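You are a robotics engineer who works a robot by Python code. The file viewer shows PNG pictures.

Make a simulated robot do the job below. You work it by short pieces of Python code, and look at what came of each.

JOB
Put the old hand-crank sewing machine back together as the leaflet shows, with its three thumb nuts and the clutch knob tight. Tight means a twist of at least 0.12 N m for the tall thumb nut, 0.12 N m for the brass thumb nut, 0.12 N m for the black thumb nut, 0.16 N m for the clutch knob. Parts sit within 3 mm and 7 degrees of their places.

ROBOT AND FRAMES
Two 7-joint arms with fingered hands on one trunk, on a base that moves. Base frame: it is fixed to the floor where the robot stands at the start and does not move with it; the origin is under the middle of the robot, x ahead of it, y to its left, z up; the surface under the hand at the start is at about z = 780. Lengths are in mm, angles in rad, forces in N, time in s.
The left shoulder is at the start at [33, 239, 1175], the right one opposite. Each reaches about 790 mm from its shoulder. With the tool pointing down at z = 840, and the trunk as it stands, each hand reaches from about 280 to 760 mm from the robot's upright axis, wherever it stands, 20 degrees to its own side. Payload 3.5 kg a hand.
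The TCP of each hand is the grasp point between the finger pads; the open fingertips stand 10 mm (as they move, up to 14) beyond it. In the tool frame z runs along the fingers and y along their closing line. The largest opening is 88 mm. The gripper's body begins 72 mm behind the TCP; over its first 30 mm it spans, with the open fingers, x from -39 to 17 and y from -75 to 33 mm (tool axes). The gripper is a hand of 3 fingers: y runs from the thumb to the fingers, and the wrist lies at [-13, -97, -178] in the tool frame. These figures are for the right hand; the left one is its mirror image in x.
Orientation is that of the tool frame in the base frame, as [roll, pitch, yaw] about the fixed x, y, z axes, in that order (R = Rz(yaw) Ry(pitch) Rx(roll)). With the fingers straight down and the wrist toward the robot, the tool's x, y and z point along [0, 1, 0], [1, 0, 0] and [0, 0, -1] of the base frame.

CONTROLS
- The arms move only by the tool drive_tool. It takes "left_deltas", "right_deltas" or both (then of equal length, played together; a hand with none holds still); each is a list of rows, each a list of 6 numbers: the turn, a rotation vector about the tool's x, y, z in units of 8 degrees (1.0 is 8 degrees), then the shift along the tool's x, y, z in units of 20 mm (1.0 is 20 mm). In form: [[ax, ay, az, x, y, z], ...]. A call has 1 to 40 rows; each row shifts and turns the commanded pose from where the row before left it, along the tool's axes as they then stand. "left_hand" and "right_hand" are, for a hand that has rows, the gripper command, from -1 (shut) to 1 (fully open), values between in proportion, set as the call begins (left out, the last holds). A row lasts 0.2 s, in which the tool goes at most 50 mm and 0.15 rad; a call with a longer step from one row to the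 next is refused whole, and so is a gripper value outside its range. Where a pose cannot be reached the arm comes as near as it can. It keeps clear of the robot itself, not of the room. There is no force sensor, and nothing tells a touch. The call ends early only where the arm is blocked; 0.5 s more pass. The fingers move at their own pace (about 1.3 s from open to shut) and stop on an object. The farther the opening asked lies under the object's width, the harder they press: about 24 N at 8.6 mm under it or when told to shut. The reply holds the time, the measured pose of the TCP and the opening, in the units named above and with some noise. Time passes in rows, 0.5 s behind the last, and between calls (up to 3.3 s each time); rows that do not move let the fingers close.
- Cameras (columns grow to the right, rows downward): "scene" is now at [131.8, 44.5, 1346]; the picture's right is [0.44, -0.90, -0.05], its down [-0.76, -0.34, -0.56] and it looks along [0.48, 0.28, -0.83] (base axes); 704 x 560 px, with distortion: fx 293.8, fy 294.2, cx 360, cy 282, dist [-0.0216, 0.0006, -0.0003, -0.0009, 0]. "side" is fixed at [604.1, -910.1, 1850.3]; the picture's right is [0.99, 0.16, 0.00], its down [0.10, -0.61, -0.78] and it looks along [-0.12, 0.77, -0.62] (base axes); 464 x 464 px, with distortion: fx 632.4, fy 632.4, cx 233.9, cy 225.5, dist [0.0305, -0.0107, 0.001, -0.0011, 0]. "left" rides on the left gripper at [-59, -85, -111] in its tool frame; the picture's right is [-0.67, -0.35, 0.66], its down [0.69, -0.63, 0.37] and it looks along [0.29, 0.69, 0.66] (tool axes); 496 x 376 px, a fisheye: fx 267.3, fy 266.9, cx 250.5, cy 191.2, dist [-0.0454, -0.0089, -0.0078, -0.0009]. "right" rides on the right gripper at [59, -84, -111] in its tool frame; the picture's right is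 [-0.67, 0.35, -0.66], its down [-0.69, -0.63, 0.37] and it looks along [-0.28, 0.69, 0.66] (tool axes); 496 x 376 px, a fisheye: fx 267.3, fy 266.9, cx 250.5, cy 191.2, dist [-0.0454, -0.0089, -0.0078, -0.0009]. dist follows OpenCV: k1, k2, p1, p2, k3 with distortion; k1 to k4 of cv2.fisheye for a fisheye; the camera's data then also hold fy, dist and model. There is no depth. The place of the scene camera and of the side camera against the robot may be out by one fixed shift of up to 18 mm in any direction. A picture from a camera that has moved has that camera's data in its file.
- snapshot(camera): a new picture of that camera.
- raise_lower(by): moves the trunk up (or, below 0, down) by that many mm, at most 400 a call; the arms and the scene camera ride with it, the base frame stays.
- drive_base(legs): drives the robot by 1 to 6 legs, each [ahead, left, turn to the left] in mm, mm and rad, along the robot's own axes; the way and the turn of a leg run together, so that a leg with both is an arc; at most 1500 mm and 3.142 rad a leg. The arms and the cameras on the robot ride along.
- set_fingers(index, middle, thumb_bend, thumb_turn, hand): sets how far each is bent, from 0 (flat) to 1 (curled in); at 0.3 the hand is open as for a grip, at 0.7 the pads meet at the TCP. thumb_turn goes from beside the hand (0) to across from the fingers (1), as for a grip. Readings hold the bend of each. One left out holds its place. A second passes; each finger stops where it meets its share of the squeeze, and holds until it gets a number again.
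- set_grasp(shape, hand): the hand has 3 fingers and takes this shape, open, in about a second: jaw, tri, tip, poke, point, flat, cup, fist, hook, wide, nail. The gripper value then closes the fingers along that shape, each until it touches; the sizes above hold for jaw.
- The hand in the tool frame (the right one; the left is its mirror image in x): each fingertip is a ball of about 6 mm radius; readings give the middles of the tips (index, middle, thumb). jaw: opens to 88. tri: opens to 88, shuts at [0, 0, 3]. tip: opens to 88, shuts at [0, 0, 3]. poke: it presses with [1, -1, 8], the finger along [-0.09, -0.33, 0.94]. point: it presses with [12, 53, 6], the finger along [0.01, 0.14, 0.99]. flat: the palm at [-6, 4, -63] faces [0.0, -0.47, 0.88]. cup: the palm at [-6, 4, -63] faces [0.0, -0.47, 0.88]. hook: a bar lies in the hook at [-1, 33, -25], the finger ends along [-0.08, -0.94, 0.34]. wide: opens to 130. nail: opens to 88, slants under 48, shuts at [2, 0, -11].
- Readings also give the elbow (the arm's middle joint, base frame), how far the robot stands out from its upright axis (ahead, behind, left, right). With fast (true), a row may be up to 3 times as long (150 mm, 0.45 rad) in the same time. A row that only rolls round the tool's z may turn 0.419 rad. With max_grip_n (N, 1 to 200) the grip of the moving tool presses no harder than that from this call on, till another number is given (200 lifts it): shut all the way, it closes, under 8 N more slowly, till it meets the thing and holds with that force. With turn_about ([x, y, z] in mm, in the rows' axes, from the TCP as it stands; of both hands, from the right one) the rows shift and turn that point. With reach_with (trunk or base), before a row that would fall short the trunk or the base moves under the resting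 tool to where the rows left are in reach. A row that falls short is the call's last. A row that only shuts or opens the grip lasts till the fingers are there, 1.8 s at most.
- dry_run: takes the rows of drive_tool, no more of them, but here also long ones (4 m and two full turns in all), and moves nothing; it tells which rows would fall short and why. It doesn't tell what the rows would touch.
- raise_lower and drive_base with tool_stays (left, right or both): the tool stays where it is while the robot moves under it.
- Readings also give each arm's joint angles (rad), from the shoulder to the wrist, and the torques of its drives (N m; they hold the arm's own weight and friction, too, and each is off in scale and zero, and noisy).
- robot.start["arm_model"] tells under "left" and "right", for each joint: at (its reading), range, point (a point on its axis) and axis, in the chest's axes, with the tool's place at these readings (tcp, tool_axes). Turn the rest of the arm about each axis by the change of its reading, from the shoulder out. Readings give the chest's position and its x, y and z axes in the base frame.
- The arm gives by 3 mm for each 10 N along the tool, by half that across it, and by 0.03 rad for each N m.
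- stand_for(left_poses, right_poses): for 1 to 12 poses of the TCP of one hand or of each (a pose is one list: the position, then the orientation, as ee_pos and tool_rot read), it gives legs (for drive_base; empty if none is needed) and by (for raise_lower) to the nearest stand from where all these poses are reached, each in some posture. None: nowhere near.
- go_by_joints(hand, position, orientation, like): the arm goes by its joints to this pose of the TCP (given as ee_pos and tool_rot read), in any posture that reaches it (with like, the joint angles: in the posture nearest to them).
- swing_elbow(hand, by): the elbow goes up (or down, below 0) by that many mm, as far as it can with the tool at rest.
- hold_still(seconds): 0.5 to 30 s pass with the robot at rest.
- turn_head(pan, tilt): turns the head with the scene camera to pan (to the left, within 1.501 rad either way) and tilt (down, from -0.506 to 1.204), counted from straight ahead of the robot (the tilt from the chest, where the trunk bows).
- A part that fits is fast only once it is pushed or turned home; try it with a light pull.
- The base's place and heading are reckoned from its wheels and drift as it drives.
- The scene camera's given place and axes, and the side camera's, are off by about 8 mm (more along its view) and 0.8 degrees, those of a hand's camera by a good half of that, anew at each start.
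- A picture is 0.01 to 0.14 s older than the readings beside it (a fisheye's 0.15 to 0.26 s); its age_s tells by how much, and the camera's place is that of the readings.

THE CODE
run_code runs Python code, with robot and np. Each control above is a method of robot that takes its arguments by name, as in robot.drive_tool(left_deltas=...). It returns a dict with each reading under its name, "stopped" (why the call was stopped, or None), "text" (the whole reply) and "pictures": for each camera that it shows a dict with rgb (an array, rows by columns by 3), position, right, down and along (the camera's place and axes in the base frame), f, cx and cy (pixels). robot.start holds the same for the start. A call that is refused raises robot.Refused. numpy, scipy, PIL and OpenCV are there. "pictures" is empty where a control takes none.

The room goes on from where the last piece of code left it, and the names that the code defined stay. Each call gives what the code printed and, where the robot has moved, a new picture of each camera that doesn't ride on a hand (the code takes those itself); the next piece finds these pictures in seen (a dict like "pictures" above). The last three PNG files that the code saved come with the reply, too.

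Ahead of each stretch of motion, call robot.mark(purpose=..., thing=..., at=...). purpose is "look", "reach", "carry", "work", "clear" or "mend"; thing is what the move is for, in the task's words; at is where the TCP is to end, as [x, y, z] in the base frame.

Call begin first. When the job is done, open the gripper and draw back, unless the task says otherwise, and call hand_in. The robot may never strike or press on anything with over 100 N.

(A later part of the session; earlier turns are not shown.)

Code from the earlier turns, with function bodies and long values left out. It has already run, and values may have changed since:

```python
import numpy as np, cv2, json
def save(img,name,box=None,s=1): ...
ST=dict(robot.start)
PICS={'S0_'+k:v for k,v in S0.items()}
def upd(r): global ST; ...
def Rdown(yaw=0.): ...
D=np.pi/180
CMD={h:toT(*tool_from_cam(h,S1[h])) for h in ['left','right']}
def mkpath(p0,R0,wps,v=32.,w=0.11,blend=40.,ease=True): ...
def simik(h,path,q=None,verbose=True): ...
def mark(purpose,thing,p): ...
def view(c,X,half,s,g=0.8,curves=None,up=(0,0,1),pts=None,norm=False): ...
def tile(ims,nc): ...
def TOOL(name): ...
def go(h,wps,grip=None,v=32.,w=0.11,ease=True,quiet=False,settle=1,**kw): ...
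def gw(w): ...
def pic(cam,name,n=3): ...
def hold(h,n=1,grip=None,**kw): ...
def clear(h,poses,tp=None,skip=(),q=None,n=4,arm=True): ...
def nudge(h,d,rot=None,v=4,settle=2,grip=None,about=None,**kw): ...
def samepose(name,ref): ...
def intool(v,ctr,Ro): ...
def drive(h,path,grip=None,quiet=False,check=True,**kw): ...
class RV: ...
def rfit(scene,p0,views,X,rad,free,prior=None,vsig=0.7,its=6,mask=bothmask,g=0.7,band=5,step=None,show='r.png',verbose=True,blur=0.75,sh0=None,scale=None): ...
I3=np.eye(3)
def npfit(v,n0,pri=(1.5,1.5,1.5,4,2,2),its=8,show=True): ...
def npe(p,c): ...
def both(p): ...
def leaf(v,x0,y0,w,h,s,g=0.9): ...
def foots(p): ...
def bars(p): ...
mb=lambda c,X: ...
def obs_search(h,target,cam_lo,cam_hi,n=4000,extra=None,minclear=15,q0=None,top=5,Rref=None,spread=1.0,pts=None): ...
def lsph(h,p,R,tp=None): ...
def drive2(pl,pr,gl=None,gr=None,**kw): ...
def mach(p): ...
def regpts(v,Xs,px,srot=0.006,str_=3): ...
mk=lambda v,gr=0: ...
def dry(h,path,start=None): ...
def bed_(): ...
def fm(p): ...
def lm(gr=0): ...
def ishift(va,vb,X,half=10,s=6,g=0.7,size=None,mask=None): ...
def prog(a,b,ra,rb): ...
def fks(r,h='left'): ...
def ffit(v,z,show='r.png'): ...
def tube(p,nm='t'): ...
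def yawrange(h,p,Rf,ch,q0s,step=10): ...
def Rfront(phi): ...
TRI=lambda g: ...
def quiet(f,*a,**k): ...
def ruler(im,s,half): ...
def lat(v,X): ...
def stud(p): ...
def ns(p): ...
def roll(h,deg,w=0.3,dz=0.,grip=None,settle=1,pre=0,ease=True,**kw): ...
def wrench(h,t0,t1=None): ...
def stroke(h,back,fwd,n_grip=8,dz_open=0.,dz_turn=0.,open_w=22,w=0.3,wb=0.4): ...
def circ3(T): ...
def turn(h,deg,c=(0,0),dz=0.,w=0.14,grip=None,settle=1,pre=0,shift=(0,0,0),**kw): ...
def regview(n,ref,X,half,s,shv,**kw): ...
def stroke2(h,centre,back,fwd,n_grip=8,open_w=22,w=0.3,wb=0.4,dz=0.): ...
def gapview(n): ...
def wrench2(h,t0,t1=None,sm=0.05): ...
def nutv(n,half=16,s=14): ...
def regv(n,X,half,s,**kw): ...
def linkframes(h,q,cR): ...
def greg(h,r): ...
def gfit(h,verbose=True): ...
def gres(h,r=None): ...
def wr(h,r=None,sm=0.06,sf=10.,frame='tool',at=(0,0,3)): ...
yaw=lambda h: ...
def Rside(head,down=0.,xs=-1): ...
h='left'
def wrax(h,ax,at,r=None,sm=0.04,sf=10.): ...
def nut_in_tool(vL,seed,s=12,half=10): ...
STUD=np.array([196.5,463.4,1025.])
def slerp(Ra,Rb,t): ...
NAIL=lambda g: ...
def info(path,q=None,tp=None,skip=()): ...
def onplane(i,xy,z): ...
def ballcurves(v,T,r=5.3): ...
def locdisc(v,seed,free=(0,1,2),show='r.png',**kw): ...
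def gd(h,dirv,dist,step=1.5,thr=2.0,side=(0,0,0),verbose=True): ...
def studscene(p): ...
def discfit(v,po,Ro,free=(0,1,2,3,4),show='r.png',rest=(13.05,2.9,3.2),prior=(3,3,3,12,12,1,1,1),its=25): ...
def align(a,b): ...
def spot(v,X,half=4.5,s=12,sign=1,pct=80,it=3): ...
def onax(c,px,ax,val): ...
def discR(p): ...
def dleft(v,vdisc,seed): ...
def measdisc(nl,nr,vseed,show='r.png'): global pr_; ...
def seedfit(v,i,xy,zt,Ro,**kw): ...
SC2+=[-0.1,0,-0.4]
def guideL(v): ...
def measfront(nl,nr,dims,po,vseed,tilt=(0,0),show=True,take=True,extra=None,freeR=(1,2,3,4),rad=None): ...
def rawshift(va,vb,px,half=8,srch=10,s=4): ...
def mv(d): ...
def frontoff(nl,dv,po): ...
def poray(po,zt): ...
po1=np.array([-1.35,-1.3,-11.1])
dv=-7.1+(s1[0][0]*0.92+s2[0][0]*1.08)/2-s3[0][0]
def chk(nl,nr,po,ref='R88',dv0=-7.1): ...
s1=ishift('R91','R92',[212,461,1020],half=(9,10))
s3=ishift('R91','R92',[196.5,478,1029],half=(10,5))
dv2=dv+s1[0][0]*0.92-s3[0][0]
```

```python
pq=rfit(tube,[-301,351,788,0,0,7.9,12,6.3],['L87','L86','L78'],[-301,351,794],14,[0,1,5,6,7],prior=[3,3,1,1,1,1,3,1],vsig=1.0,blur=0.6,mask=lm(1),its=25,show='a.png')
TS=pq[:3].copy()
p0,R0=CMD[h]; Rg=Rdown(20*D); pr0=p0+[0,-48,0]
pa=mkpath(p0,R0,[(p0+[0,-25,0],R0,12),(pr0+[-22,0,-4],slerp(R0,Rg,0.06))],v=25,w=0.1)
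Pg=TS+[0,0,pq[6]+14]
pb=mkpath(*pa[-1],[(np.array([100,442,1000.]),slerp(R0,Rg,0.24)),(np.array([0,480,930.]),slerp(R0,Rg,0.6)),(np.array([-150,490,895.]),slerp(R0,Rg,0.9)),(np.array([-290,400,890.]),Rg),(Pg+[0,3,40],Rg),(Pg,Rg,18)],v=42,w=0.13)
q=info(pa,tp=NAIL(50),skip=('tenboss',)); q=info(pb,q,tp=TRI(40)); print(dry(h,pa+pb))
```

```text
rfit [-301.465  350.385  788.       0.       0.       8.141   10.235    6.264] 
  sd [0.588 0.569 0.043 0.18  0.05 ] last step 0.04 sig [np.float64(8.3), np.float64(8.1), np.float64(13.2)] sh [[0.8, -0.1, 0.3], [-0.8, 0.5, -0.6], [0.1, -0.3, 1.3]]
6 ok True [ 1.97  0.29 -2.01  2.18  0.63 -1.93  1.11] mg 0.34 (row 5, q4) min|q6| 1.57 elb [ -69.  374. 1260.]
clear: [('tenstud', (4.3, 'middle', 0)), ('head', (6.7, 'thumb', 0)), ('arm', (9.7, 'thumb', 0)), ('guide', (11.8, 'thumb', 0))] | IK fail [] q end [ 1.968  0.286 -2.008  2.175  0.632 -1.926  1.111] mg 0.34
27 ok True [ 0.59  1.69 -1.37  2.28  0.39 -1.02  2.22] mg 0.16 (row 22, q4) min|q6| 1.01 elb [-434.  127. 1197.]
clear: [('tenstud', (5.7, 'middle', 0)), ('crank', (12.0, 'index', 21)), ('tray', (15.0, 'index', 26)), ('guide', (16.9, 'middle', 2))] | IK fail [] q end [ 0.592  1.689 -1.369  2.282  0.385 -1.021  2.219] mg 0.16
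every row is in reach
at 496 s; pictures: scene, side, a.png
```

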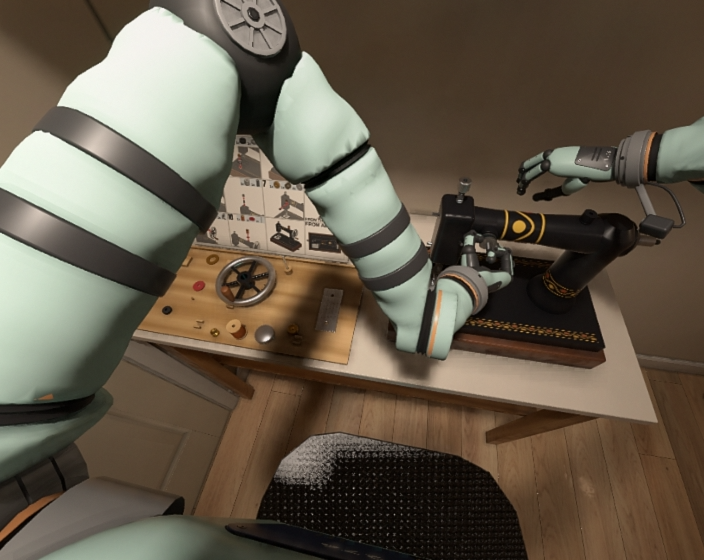

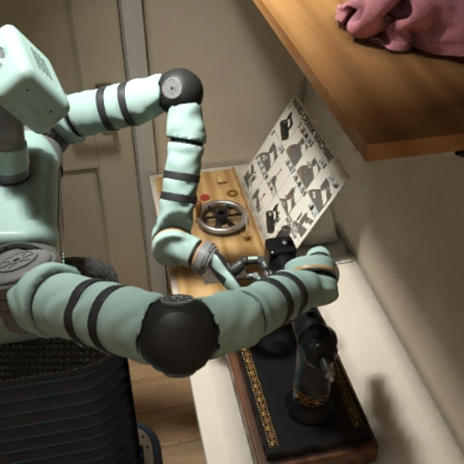

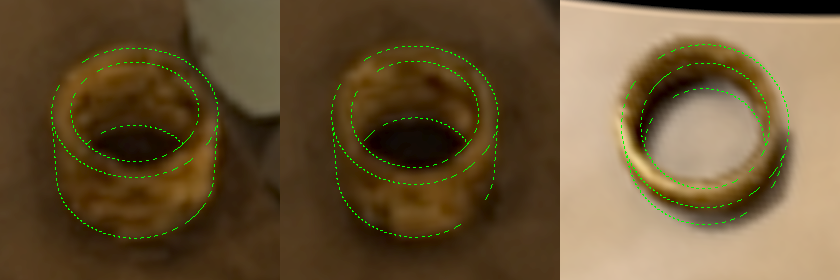

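```python
pa=mkpath(p0,R0,[(p0+[0,-30,0],R0,12),(p0+[-26,-56,-5],slerp(R0,Rg,0.08))],v=25,w=0.1)
pb=mkpath(*pa[-1],[(np.array([100,440,1000.]),slerp(R0,Rg,0.24)),(np.array([0,480,935.]),slerp(R0,Rg,0.6)),(np.array([-150,490,905.]),slerp(R0,Rg,0.9)),(np.array([-285,400,905.]),Rg),(Pg+[0,2,45],Rg),(Pg,Rg,18)],v=42,w=0.13)
q=info(pa,tp=NAIL(50),skip=('tenboss',)); q=info(pb,q,tp=TRI(40)); tx=dry(h,pa+pb); print(tx); assert tx=='every row is in reach'
mark('clear','second tension disc',pa[-1][0]); hold(h,2,grip=gw(35),quiet=True); drive(h,pa,quiet=True)
mark('reach','tension spring',Pg); upd(robot.set_grasp(shape='tri',hand='left'))
drive(h,pb+[pb[-1]],grip=gw(22)); print(ST['left_fingertips'])
pic('left','L143'); pic('right','R95'); samepose('R95','R52')
save(tile([ruler(view('R95',STUD+[0,12,0],26,10,norm=99.5),10,26),ruler(view('L143',TS+[0,0,8],26,10,norm=99.5),10,26)],2),'a.png')
```

```text
7 ok True [ 1.92  0.29 -1.97  2.19  0.68 -2.01  1.15] mg 0.32 (row 6, q4) min|q6| 1.57 elb [ -72.  377. 1248.]
clear: [('tenstud', (4.3, 'middle', 0)), ('head', (6.7, 'thumb', 0)), ('arm', (9.7, 'thumb', 0)), ('guide', (11.8, 'thumb', 0))] | IK fail [] q end [ 1.924  0.286 -1.973  2.194  0.68  -2.014  1.151] mg 0.32
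27 ok True [ 0.57  1.69 -1.34  2.28  0.39 -1.02  2.21] mg 0.14 (row 22, q4) min|q6| 1.01 elb [-434.  126. 1196.]
clear: [('tenstud', (13.6, 'middle', 0)), ('tray', (15.0, 'index', 26)), ('table', (20.0, 'index', 26)), ('crank', (22.4, 'index', 21))] | IK fail [] q end [ 0.571  1.688 -1.345  2.282  0.389 -1.021  2.213] mg 0.14
every row is in reach
left t 507.2 pos [-302.902  348.748  810.8  ] err [-1.437 -1.637 -1.435] rot err deg [ 0.286 -0.017  0.123] w 21.5 q [0.525, 1.691, -1.299, 2.299, 0.391, -1.04, 2.218] elb [-440.  123. 1196.] chest z 1177.9
[[-7.2, 17.3, 3.7], [7.2, 17.0, 3.3], [0.3, -18.5, 2.9]]
at 507 s; pictures: scene, side, a.png
```

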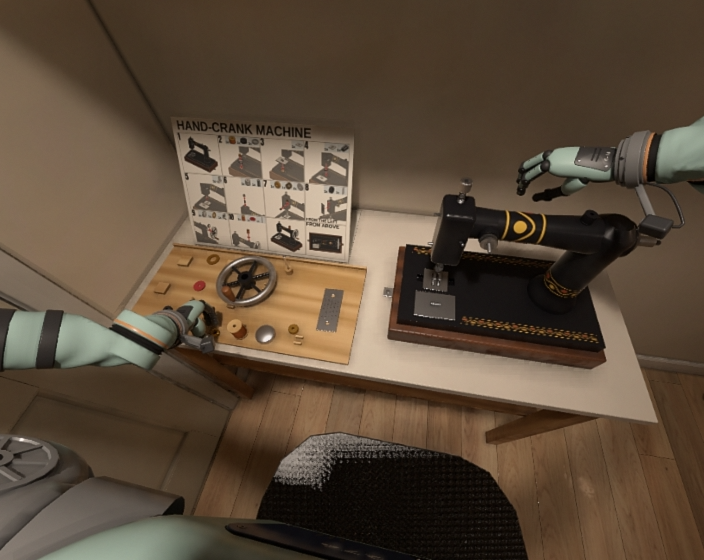

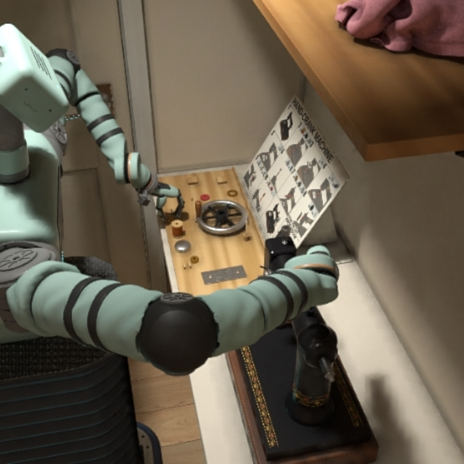

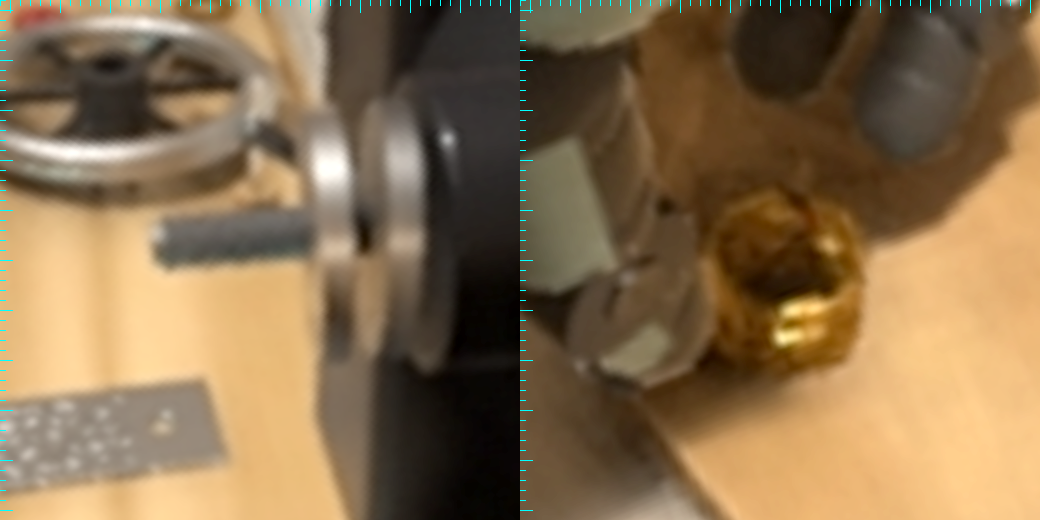

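```python
SPR=(8.1,10.5,6.25)
it0=intool('L143',TS+[0,0,5.25],I3)[0]; print(it0)
po,Ro=discfit('L143',it0,I3,free=(0,1,2),rest=SPR,prior=(3,3,0.8,1,1,1,1,1),show='a.png')
p,R=CMD[h]; d=R@(po-np.array([0,-0.3,5.3])); print(d)
go(h,[(p+d*[1,1,0.35],R),(p+d+[0,0,0.8],R)],v=6,settle=1); print(wr(h,frame='table',sm=.03)[0])
pic('left','L144'); po,Ro=discfit('L144',np.array([0,-0.3,6.1]),I3,free=(0,1,2),rest=SPR,prior=(3,3,0.8,1,1,1,1,1),show='b.png')
```

```text
[-2.448  0.915 17.242]
L143 in tool [-2.6  0.7 17.8] axis [0. 0. 1.] tilt x,y deg [0. 0.]
[  2.097   1.794 -12.49 ]
left t 508.5 pos [-300.364  350.681  798.1  ] err [-0.995 -1.497 -2.446] rot err deg [ 0.286 -0.017  0.123] w 21.5 q [0.565, 1.655, -1.361, 2.269, 0.361, -1.049, 2.244] elb [-436.  130. 1184.] chest z 1177.8
[ 0.   1.  -1.8]
L144 in tool [ 1.  -0.5  5.8] axis [0. 0. 1.] tilt x,y deg [0. 0.]
at 509 s; pictures: scene, side, a.png, b.png
```

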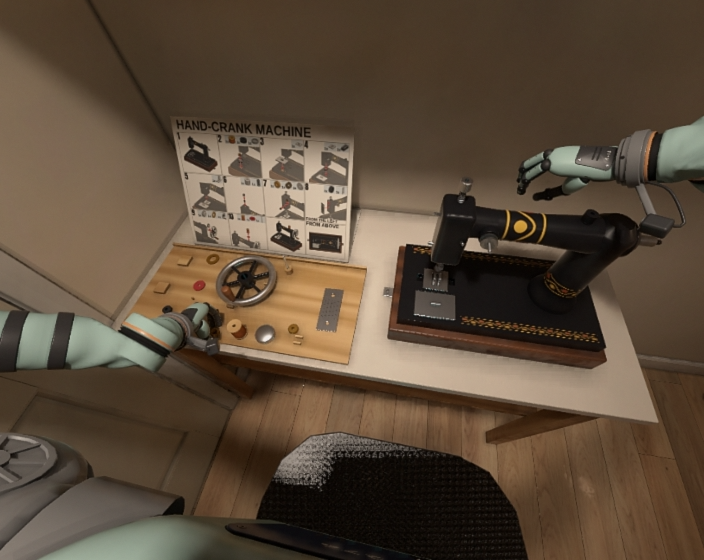

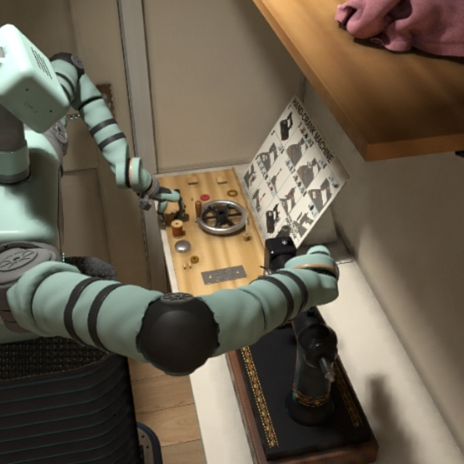

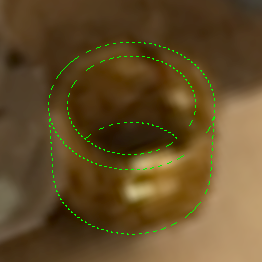

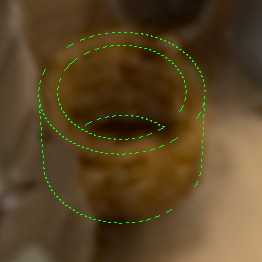

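```python
p,R=CMD[h]; p=p+R@np.array([0.3,0,1.0])
drive(h,[(p,R)]*4,grip=-1,max_grip_n=3.5); print(ST['left_fingertips'],circ3(ST['left_fingertips']),wr(h,frame='table',sm=.03)[0])
mark('carry','tension spring',SC2+[0,-10,0])
drive(h,[(p+[0,0,z],R) for z in (4,12,22,28)]); print(ST['left_fingertips'],circ3(ST['left_fingertips']))
pic('left','L145'); po,Ro=discfit('L145',np.array([0.2,-0.5,5]),I3,rest=SPR,prior=(2,2,1.2,4,4,1,1,1),show='b.png')
pt_,Rt_=TOOL('L145'); save(view('L145',pt_+Rt_@po,24,12,g=0.6),'a.png')
```

```text
left t 509.8 pos [-300.434  350.494  797.9  ] err [-0.784 -1.582 -1.646] rot err deg [ 0.286 -0.017  0.123] w 6.6 q [0.564, 1.655, -1.361, 2.269, 0.36, -1.047, 2.244] elb [-436.  130. 1184.] chest z 1177.8
[[-7.4, 7.9, 4.2], [6.9, 10.0, 2.5], [0.5, -12.3, 3.1]] (array([ 1.12, -0.41]), 11.91) [ 0.4 -0.5  1.7]
left t 510.8 pos [-300.317  350.237  826.8  ] err [-0.666 -1.839 -0.746] rot err deg [ 0.286 -0.017  0.123] w 7.5 q [0.593, 1.731, -1.337, 2.34, 0.431, -1.051, 2.215] elb [-438.  123. 1205.] chest z 1177.8
[[-7.4, 7.9, 4.2], [6.9, 10.0, 2.5], [0.5, -12.3, 3.1]] (array([ 1.12, -0.41]), 11.91)
L145 in tool [0.7 0.2 4.5] axis [-0.056  0.045  0.997] tilt x,y deg [-3.2  2.6]
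at 511 s; pictures: scene, side, b.png, a.png
```

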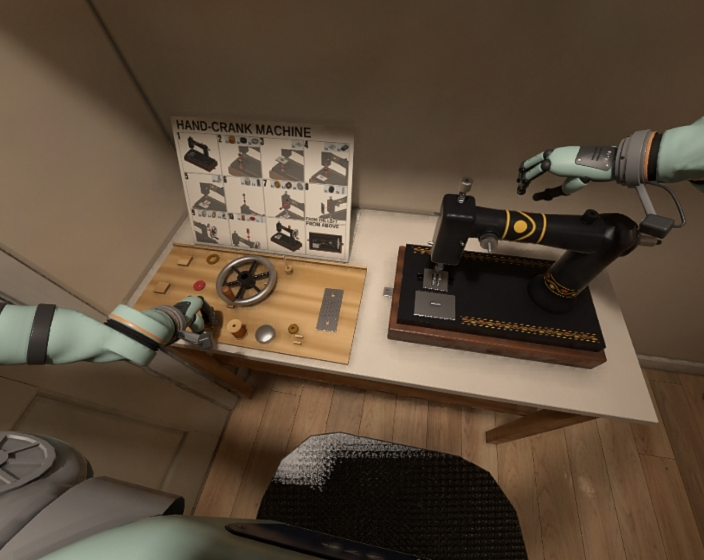

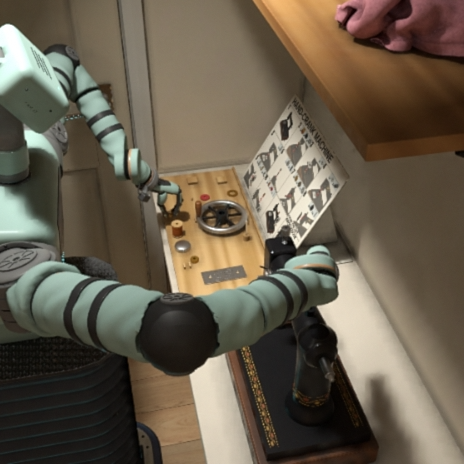

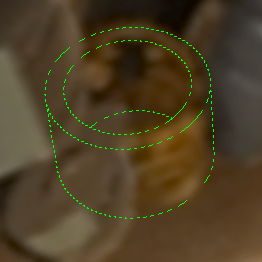

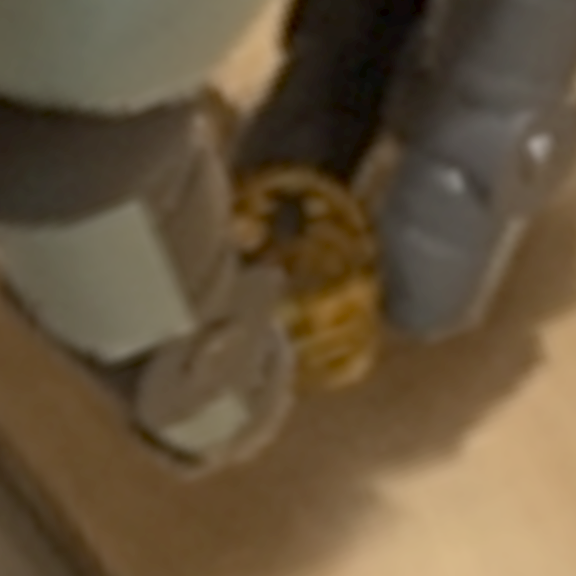

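```python
c_,R_=PICS['L142']['cmd']; SC3=c_+R_@po1; print(SC3); SC3[1]=465.0; SC3[0]-=0.5
poS=np.array([0.8,-0.2,4.6]); Rp=Rfront(100)@align([-0.02,0.02,1],[0,0,1]); Pt=SC3+[0,-10.5,0]-Rp@poS
p0,R0=CMD[h]
pc=mkpath(p0,R0,[(p0+[10,35,75],R0),(np.array([-150,495,910.]),slerp(R0,Rp,0.12)),(np.array([0,480,935.]),slerp(R0,Rp,0.42)),(Pt+[-60,-16,-14],slerp(R0,Rp,0.88)),(Pt+[-5,-10,-1],Rp,18),(Pt,Rp,10)],v=36,w=0.11)
info(pc,tp=TRI(22)); tx=dry(h,pc+[pc[-1]]); print(tx); assert tx=='every row is in reach'
mark('carry','tension spring',Pt)
drive(h,pc+[pc[-1]]); print(ST['left_fingertips'])
chk('L146','R96',poS)
```

```text
[ 197.131  483.767 1024.562]
31 ok True [ 1.96  0.26 -2.02  2.12  0.52 -1.89  1.24] mg 0.12 (row 3, q4) min|q6| 1.03 elb [ -64.  374. 1255.]
clear: [('tenstud', (7.8, 'thumb', 30)), ('spool', (25.0, 'index', 0)), ('crank', (26.2, 'index', 1)), ('guide', (27.7, 'middle', 25))] | IK fail [] q end [ 1.964  0.261 -2.024  2.124  0.515 -1.894  1.243] mg 0.12
every row is in reach
left t 518.2 pos [ 195.417  448.992 1023.4  ] err [-1.347 -0.93  -0.233] rot err deg [-0.289 -0.09   0.273] w 6.0 q [1.974, 0.257, -2.018, 2.136, 0.541, -1.915, 1.255] elb [ -64.  375. 1258.] chest z 1177.3
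[[-7.4, 7.9, 4.2], [6.6, 11.0, 3.5], [0.5, -12.3, 3.1]]
at 518 s; pictures: scene, side, a.png
```

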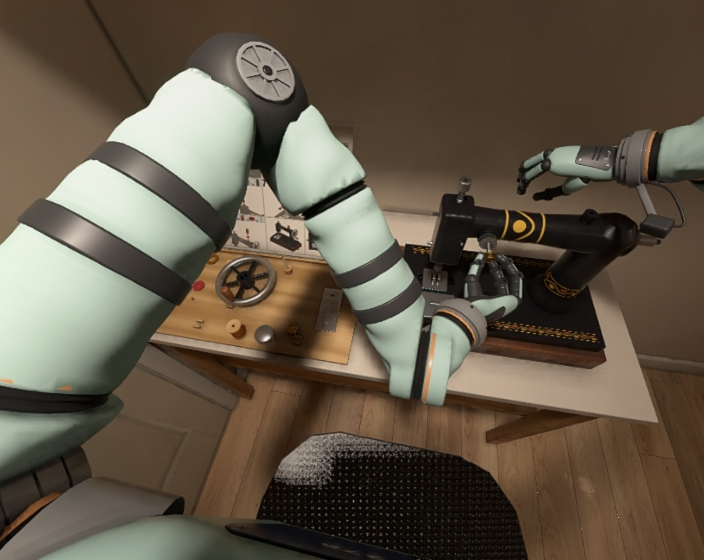

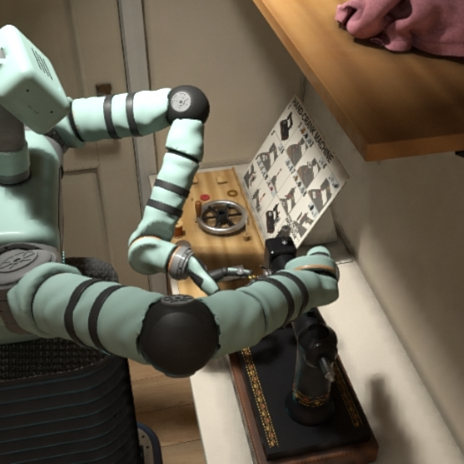

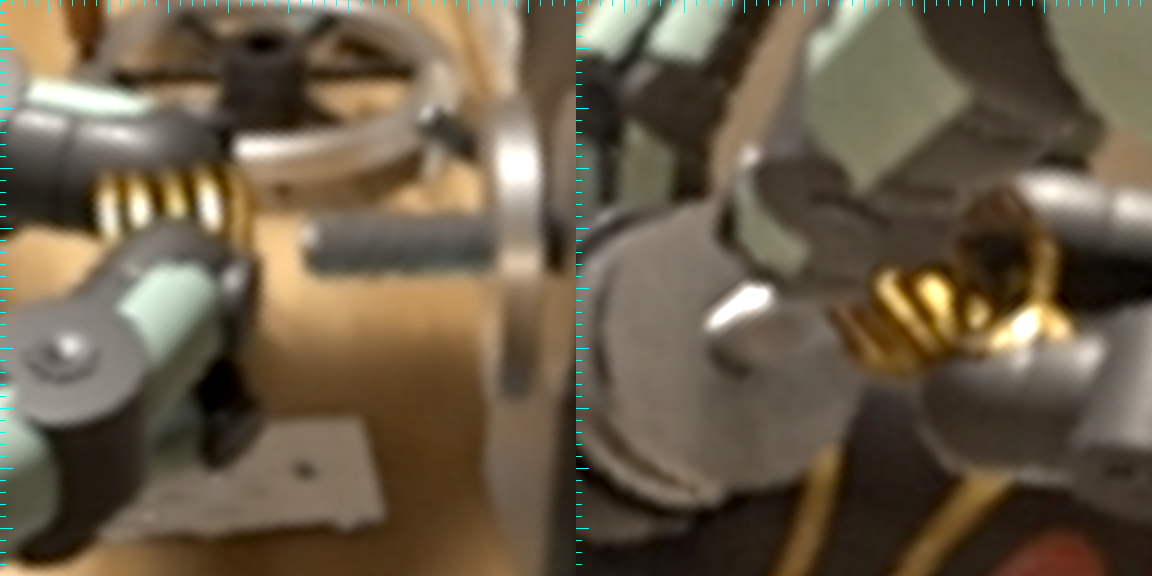

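```python
poS=np.array([1.0,-0.3,4.3]); off=frontoff('L146',-10.8,poS); print(off,'perp',-0.51*off[0]+0.86*off[2])
```

```text
[  0.825 -10.8    -0.341] perp -0.7141249478045307
at 518 s; pictures: none, as the robot has not moved
```

```python
mark('work','tension spring',CMD[h][0]+[0,24,0])
hit=gd(h,[0,1,0],8,4,thr=2.2,side=(-0.6,0,0.6))
if not hit: hit=gd(h,[0,1,0],12,6,thr=2.5)
if not hit: hit=gd(h,[0,1,0],8,2,thr=2.5)
pic('left','L147'); pic('right','R97'); samepose('R97','R52')
save(tile([ruler(view(n,STUD+[0,14,0],24,12,norm=99.5),12,24) for n in ['R97','L147']],2),'a.png')
```

```text
s 4.0 cmd [ 196.2  453.9 1024.2] err [-1.6 -1.8  0.6] F [-0.2 -0.5 -0. ] [-7.4, 7.9, 4.2] [0.5, -12.3, 3.1]
  s 8.0 cmd [ 196.2  457.9 1024.2] err [-0.9 -2.2 -0.2] F [ 0.3  0.6 -0.4] [-7.4, 7.9, 4.2] [0.5, -12.3, 3.1]
  s 6.0 cmd [ 196.2  463.9 1024.2] err [-0.2 -2.1  0.4] F [ 0.3  0.1 -0.6] [-7.4, 7.9, 4.2] [-0.9, -12.3, 3.2]
  s 12.0 cmd [ 196.2  469.9 1024.2] err [-0.6 -1.1  0.7] F [ 0.1 -0.5 -0.7] [-7.4, 7.9, 4.2] [-0.9, -12.3, 3.2]
  s 2.0 cmd [ 196.2  471.9 1024.2] err [-0.9 -0.5 -1.3] F [ 0.3 -0.4 -0.2] [-7.4, 7.9, 4.2] [0.0, -12.0, 3.1]
  s 4.0 cmd [ 196.2  473.9 1024.2] err [-2.2 -2.6 -0.3] F [ 1.4 -0.3 -1.1] [-7.4, 7.9, 4.2] [0.0, -12.0, 3.1]
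  s 6.0 cmd [ 196.2  475.9 1024.2] err [-1.6 -2.5  0.4] F [ 1.8 -2.  -1.9] [-7.4, 7.9, 4.2] [0.0, -12.0, 3.1]
  s 8.0 cmd [ 196.2  477.9 1024.2] err [-1.5 -4.3 -0. ] F [ 0.1 -4.5 -0.2] [-7.4, 7.9, 4.2] [0.1, -11.9, 2.3]
at 522 s; pictures: scene, side, a.png
```

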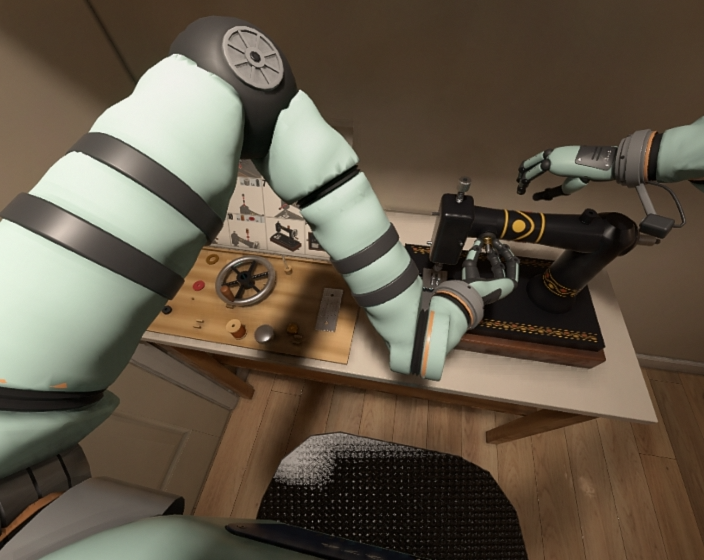

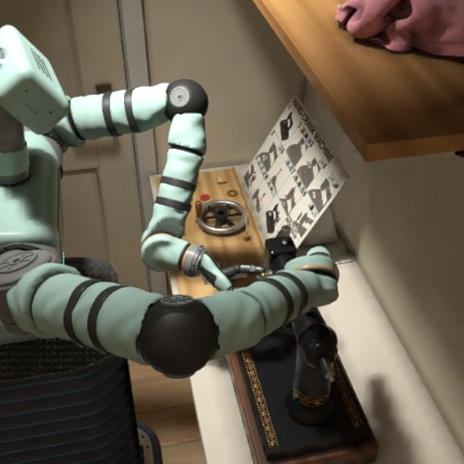

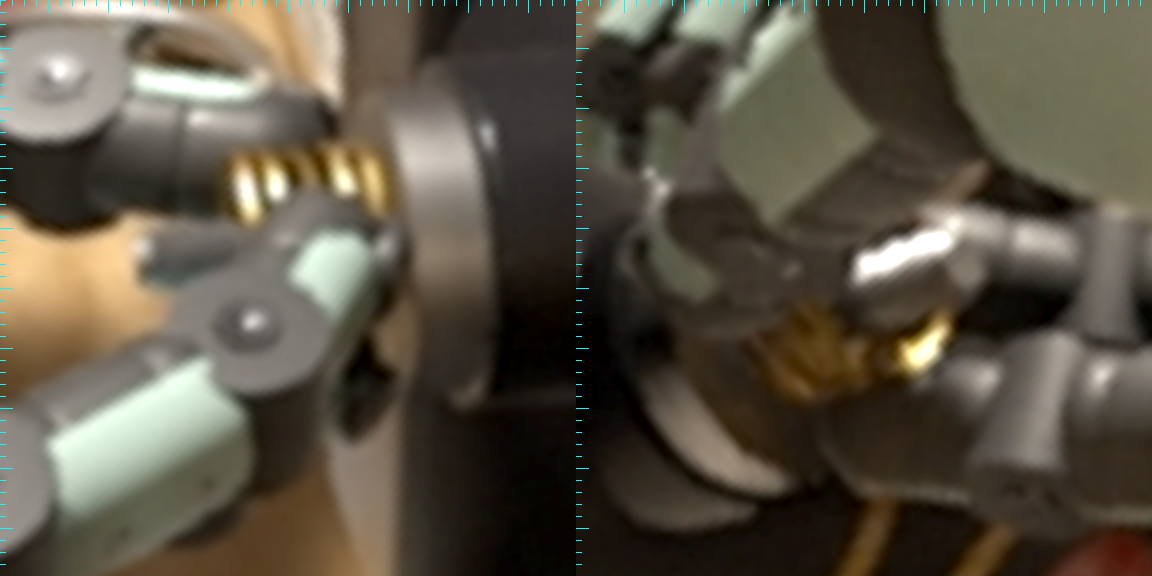

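```python
mark('clear','tension spring',CMD[h][0]+[0,-35,0])
p,R=CMD[h]
drive(h,[(p+[0,-1.5,0],R)]*3,grip=gw(24),quiet=True); print(ST['left_fingertips'])
pic('left','L148'); pic('right','R98'); samepose('R98','R52')
save(tile([ruler(view(n,STUD+[0,14,0],24,12,norm=99.5),12,24) for n in ['R98','L148']],2),'a.png')
```

```text
[[-8.2, 17.3, 4.3], [6.6, 18.4, 4.1], [0.7, -18.7, 2.8]]
at 524 s; pictures: scene, side, a.png
```

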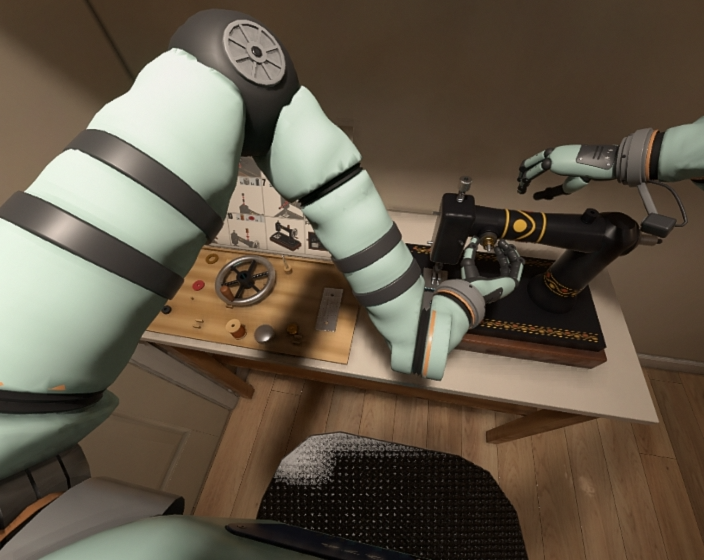

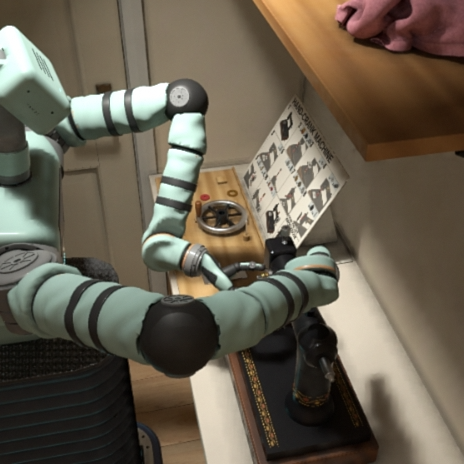

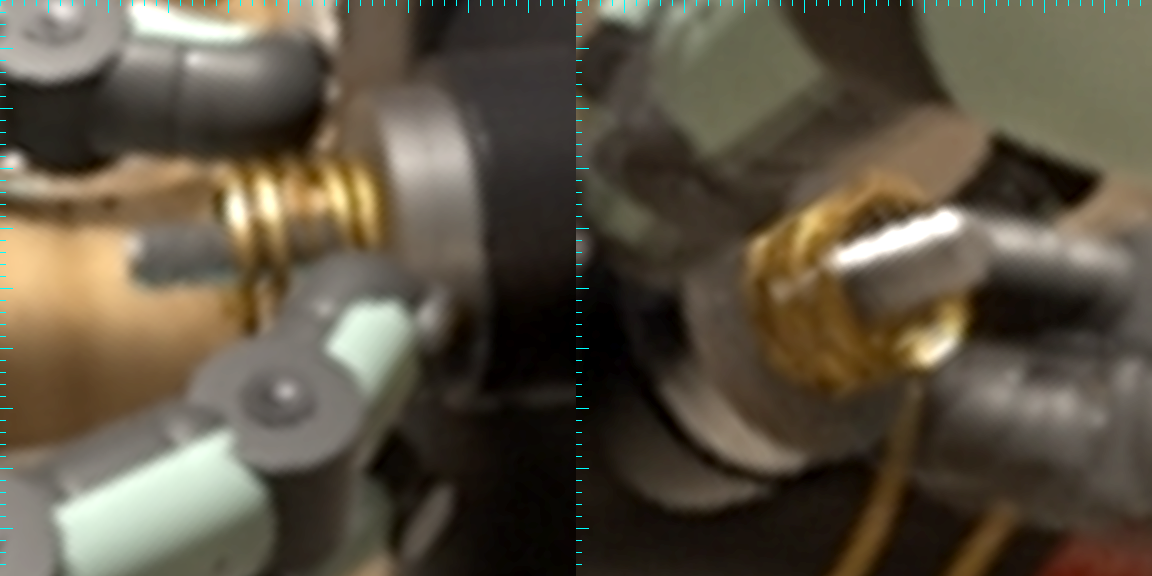

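```python
p0,R0=CMD[h]; Pn=SC3+[0,-6,0]
for lo_,hi_ in ((100,-30),(100,280)):
    phis=np.arange(lo_,hi_,20*np.sign(hi_-lo_)); path=[(Pn,Rfront(f)) for f in phis]; s=simik(h,path,verbose=False)
    Sr=lsph('right',*CMD['right'])
    for f,o,(p_,R_) in zip(phis,s,path):
        S=lsph(h,p_,R_,TRI(35)); dm=(np.linalg.norm(S[:,None,:3]-Sr[None,:,:3],axis=2)-Sr[None,:,3]-S[:,None,3]).min()
        print(f,o[1],o[0].round(2),'elb',o[2][3].round(),'wr',o[2][5].round(),'dR %.0f'%dm)
    print(dry(h,path)); clear(h,path,tp=TRI(38),skip=('tenstud',))
pq=rfit(tube,[-137,390,788,0,0,11,8.7,3],['L65','L67','L15'],[-137,390,793],16,[0,1,5,6,7],prior=[3,3,1,1,1,1,2,1],vsig=1.2,blur=0.6,mask=lm(1),its=25,show='a.png')
save(view('L15',[-137,385,793],50,7),'b.png')
```

```text
100 True [ 2.01  0.28 -2.05  2.12  0.49 -1.81  1.26] elb [ -65.  373. 1268.] wr [ 103.  281. 1054.] dR 106
80 True [ 1.81  0.3  -2.01  2.08  0.29 -2.01  1.51] elb [ -88.  386. 1211.] wr [  99.  281. 1020.] dR 104
60 True [ 1.62  0.3  -1.95  1.99  0.1  -2.15  1.74] elb [-104.  385. 1153.] wr [106. 281. 987.] dR 103
40 True [ 1.43  0.26 -1.86  1.87 -0.07 -2.26  1.97] elb [-110.  374. 1096.] wr [125. 281. 959.] dR 103
20 True [ 1.26  0.2  -1.74  1.73 -0.23 -2.33  2.23] elb [-106.  352. 1045.] wr [151. 281. 938.] dR 103
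0 True [ 1.09  0.1  -1.6   1.59 -0.36 -2.39  2.49] elb [ -91.  322. 1001.] wr [184. 281. 928.] dR 103
-20 True [ 0.95 -0.02 -1.43  1.46 -0.47 -2.42  2.78] elb [-67. 286. 968.] wr [218. 281. 929.] dR 104
every row is in reach
clear: [('guide', (16.7, 'thumb', 1)), ('tenboss', (22.2, 'middle', 2)), ('arm', (27.8, 'index', 1)), ('head', (29.5, 'thumb', 0))] | IK fail [] q end [ 0.945 -0.017 -1.435  1.458 -0.47  -2.421  2.778] mg 0.22
100 True [ 2.01  0.28 -2.05  2.12  0.49 -1.81  1.26] elb [ -65.  373. 1268.] wr [ 103.  281. 1054.] dR 106
120 True [ 2.21  0.22 -2.08  2.12  0.69 -1.57  0.99] elb [ -32.  346. 1320.] wr [ 119.  281. 1084.] dR 108
140 True [ 2.4   0.14 -2.1   2.07  0.92 -1.32  0.65] elb [   4.  308. 1356.] wr [ 144.  281. 1107.] dR 110
160 True [ 2.56  0.02 -2.13  1.97  1.21 -1.1   0.23] elb [  42.  267. 1374.] wr [ 175.  281. 1120.] dR 108
180 True [ 2.67 -0.1  -2.15  1.84  1.58 -1.02 -0.26] elb [  76.  232. 1371.] wr [ 209.  281. 1121.] dR 106
200 True [ 2.69 -0.21 -2.16  1.7   1.93 -1.15 -0.69] elb [ 100.  217. 1353.] wr [ 242.  281. 1111.] dR 105
220 True [ 2.67 -0.32 -2.18  1.55  2.17 -1.38 -0.98] elb [ 119.  210. 1325.] wr [ 269.  281. 1091.] dR 105
240 True [ 2.52 -0.37 -2.16  1.43  2.26 -1.79 -1.1 ] elb [ 121.  232. 1291.] wr [ 287.  281. 1062.] dR 105
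260 True [ 2.28 -0.37 -2.12  1.33  2.34 -2.34 -1.06] elb [ 109.  266. 1248.] wr [ 294.  281. 1029.] dR 91
left hand would fall short: row 8, 9 (row 8: the arm would meet the robot's body; short by 0.0 mm and 0.175 rad; no clear posture reaches the last pose from here; it does with the base 0.0 mm ahead and -100.0 to the left and the trunk moved by 150.0; with reach_with the robot looks for a place from which the rows are in reach)
clear: [('guide', (15.2, 'index', 7)), ('tenboss', (22.2, 'index', 8)), ('arm', (27.9, 'index', 7)), ('head', (28.3, 'index', 8))] | IK fail [] q end [ 2.282 -0.371 -2.115  1.331  2.336 -2.339 -1.064] mg 0.03
rfit [-136.564  387.967  788.       0.       0.      10.18     8.239    3.136] 
  sd [0.726 0.679 0.051 0.089 0.038] last step 0.03 sig [np.float64(7.3), np.float64(11.1), np.float64(7.3)] sh [[-1.3, -0.1, -0.0], [0.6, -0.3, 0.3], [0.6, 0.7, 0.5]]
at 524 s; pictures: scene, side, a.png, b.png
```

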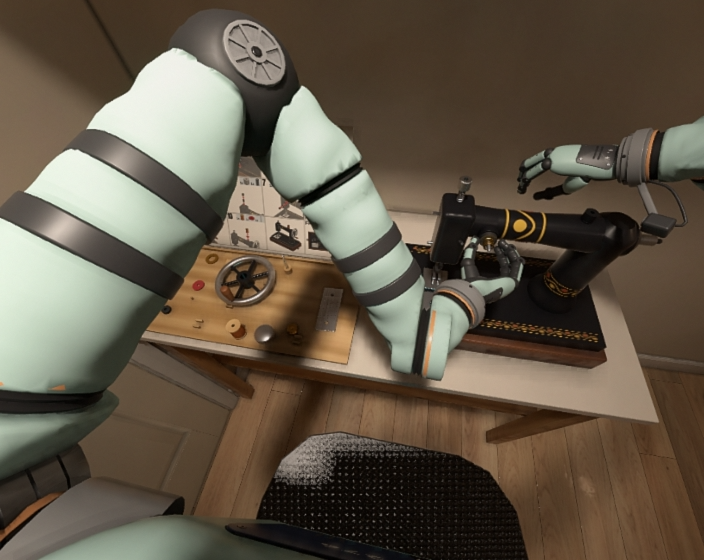

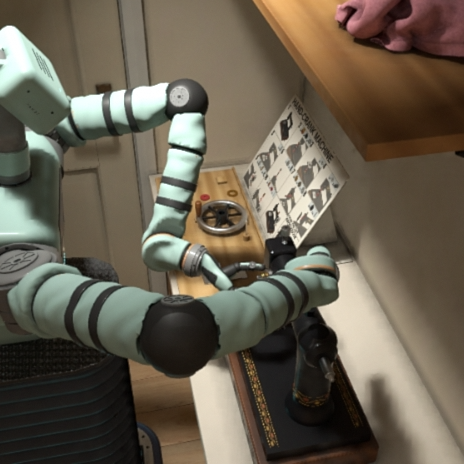

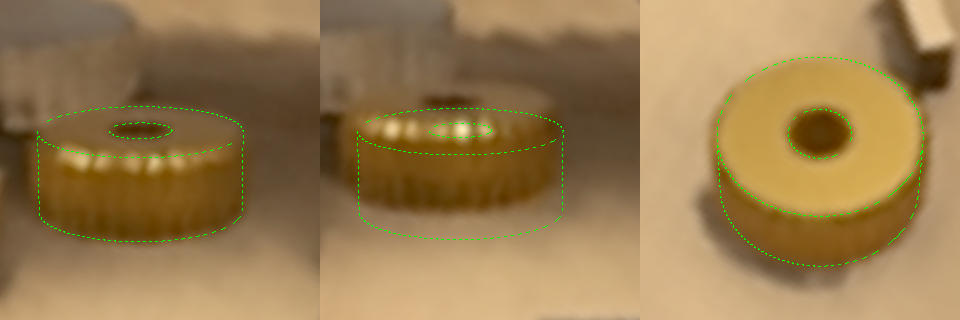

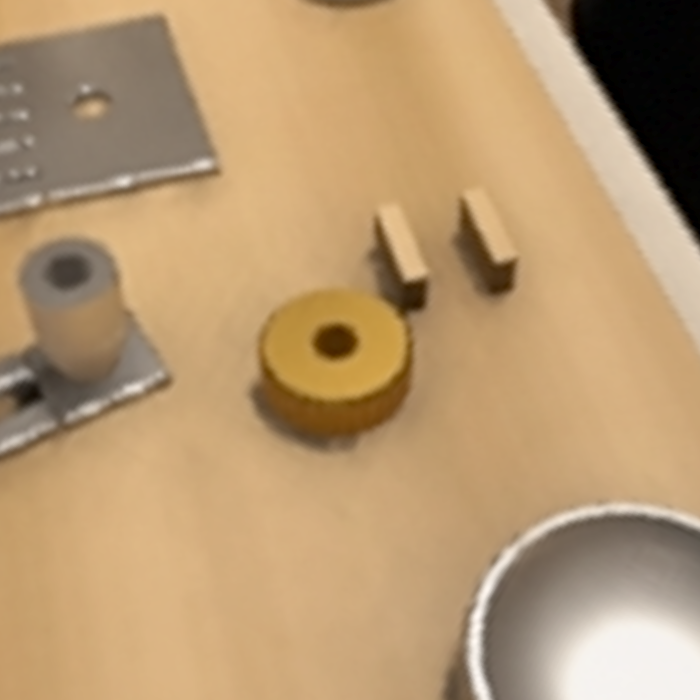

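```python
BN=np.array([-136.6,388.0,788.]); BRN=(10.5,8.3,3.1); Rg=Rdown(-35*D); Pg=BN+[0,0,8.3+13]
pa=mkpath(p0,R0,[(p0+[0,-32,0],R0,12),(np.array([130,432,1000.]),slerp(R0,Rg,0.2)),(np.array([0,460,920.]),slerp(R0,Rg,0.7)),(np.array([-115,415,865.]),Rg),(Pg+[0,0,22],Rg),(Pg,Rg,16)],v=40,w=0.13)
q=info(pa,tp=TRI(38),skip=('tenboss',)); tx=dry(h,pa); print(tx); assert tx=='every row is in reach'
mark('reach','brass thumb nut',Pg)
drive(h,pa+[pa[-1]],grip=gw(27)); print(ST['left_fingertips'])
pic('left','L149'); pic('right','R99',n=6); samepose('R99','R52')
save(tile([ruler(view('R99',STUD+[0,12,0],26,10,norm=99.5),10,26),ruler(view('L149',BN+[0,0,8],26,10,norm=99.5),10,26)],2),'a.png')
po,Ro=discfit('L149',intool('L149',BN+[0,0,4.15],I3)[0],I3,free=(0,1,2),rest=BRN,prior=(3,3,0.8,1,1,1,1,1),show='b.png')
```

```text
22 ok True [ 1.31  1.38 -2.    2.22  0.2  -0.59  1.65] mg 0.14 (row 10, q4) min|q6| 0.59 elb [-391.  244. 1192.]
clear: [('tenstud', (10.1, 'middle', 3)), ('guide', (11.8, 'thumb', 0)), ('tray', (12.1, 'index', 21)), ('arm', (13.5, 'middle', 0))] | IK fail [] q end [ 1.312  1.378 -2.003  2.224  0.198 -0.586  1.646] mg 0.14
every row is in reach
left t 529.0 pos [-138.384  387.241  808.7  ] err [-1.784 -0.759 -0.6  ] rot err deg [0.061 0.028 0.176] w 27.2 q [1.279, 1.384, -1.969, 2.234, 0.222, -0.604, 1.618] elb [-397.  239. 1187.] chest z 1178.4
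[[-8.9, 19.8, 3.3], [7.2, 19.7, 3.9], [-0.1, -19.6, 2.3]]
L149 in tool [-1.5  2.6 17. ] axis [0. 0. 1.] tilt x,y deg [0. 0.]
at 529 s; pictures: scene, side, a.png, b.png
```

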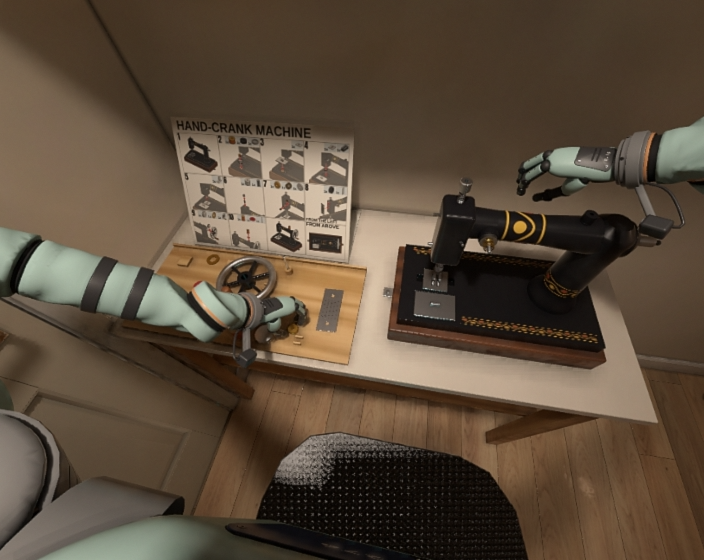

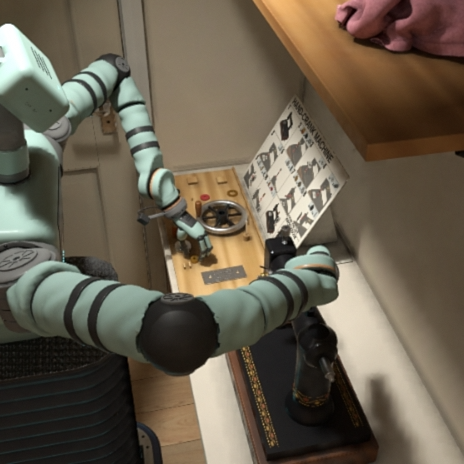

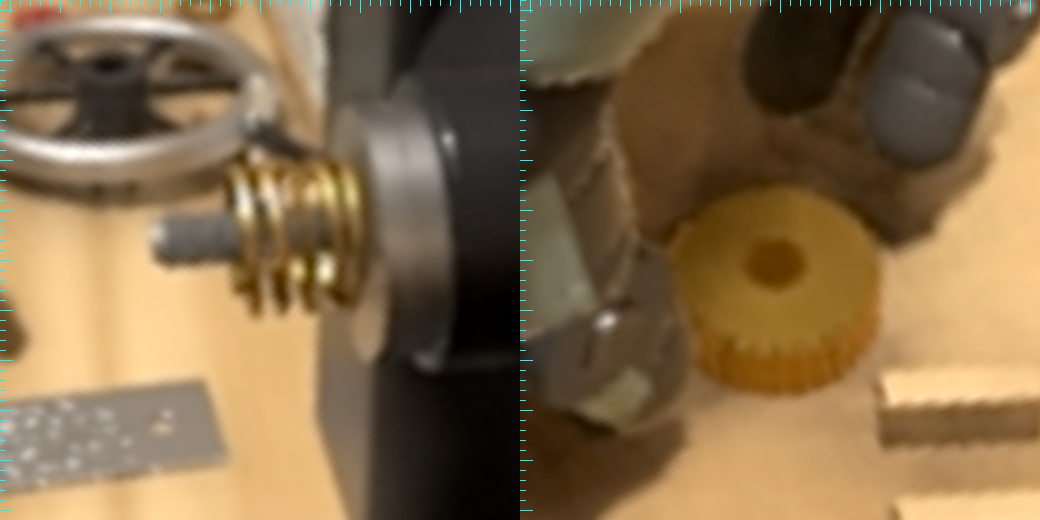

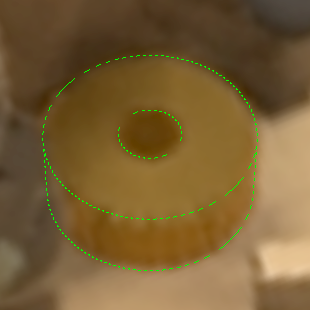

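```python
p,R=CMD[h]; d=R@(po-np.array([-0.5,-0.3,5.5])); print(d)
go(h,[(p+d*[1,1,0.35],R),(p+d+[0,0,0.6],R)],v=6,settle=1); print(wr(h,frame='table',sm=.03)[0])
pic('left','L150'); po,Ro=discfit('L150',np.array([0,-0.3,6.0]),I3,free=(0,1,2),rest=BRN,prior=(3,3,0.8,1,1,1,1,1),show='b.png')
```

```text
[  2.442   1.827 -11.533]
left t 530.3 pos [-135.413  389.76   798.6  ] err [-1.255 -0.067  0.233] rot err deg [0.061 0.028 0.176] w 27.2 q [1.257, 1.342, -1.967, 2.196, 0.182, -0.607, 1.658] elb [-392.  244. 1182.] chest z 1179.8
[-0.1  0.6  0.5]
L150 in tool [ 0.7 -2.5  5.7] axis [0. 0. 1.] tilt x,y deg [0. 0.]
at 530 s; pictures: scene, side, b.png
```

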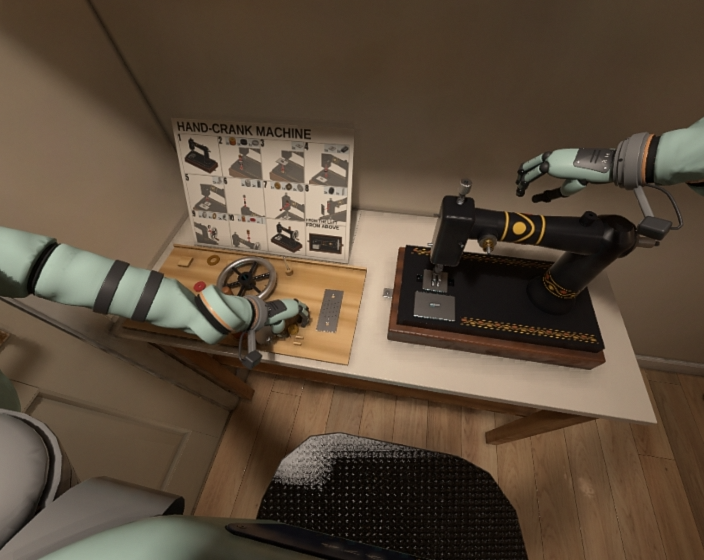

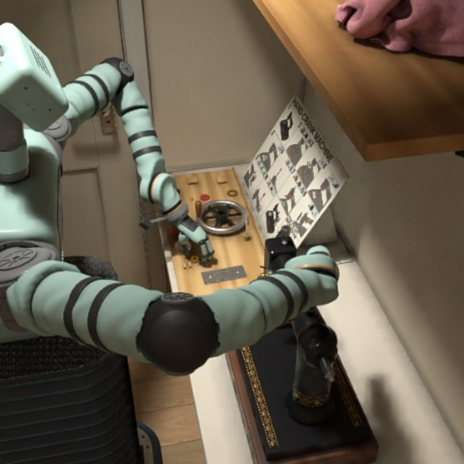

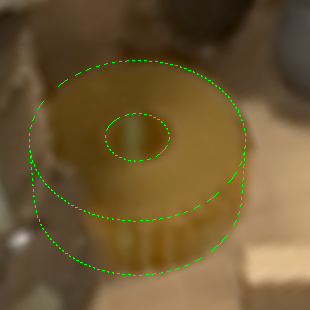

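```python
p,R=CMD[h]; p=p+R@np.array([0.3,-0.9,0.5])
drive(h,[(p,R)]*4,grip=-1,max_grip_n=5); print(ST['left_fingertips'],circ3(ST['left_fingertips']),wr(h,frame='table',sm=.03)[0])
mark('carry','brass thumb nut',SC3+[0,-14,0])
drive(h,[(p+[0,0,z],R) for z in (4,12,22,28)]); print(ST['left_fingertips'],circ3(ST['left_fingertips']))
pic('left','L151'); po,Ro=discfit('L151',np.array([0.2,-0.8,5]),I3,rest=BRN,prior=(2,2,1.2,4,4,1,1,1),show='b.png')
```

```text
left t 531.5 pos [-137.108  387.511  798.1  ] err [-2.188 -1.751  0.233] rot err deg [0.005 0.066 0.176] w 14.1 q [1.257, 1.344, -1.97, 2.196, 0.183, -0.606, 1.655] elb [-391.  243. 1186.] chest z 1179.8
[[-7.6, 11.2, 2.7], [6.9, 12.2, 3.6], [0.2, -16.2, 3.4]] (array([ 0.55, -1.29]), 14.91) [-1.8 -2.1  4.7]
left t 532.7 pos [-137.202  388.401  825.7  ] err [-2.283 -0.861 -0.167] rot err deg [0.061 0.028 0.176] w 13.8 q [1.347, 1.405, -1.998, 2.267, 0.276, -0.607, 1.599] elb [-395.  238. 1203.] chest z 1179.8
[[-6.2, 10.8, 4.5], [6.9, 12.2, 3.6], [0.2, -16.2, 3.4]] (array([ 1.75, -1.57]), 14.71)
L151 in tool [ 0.4 -1.1  5.1] axis [0.003 0.034 0.999] tilt x,y deg [0.2 1.9]
at 533 s; pictures: scene, side, b.png
```

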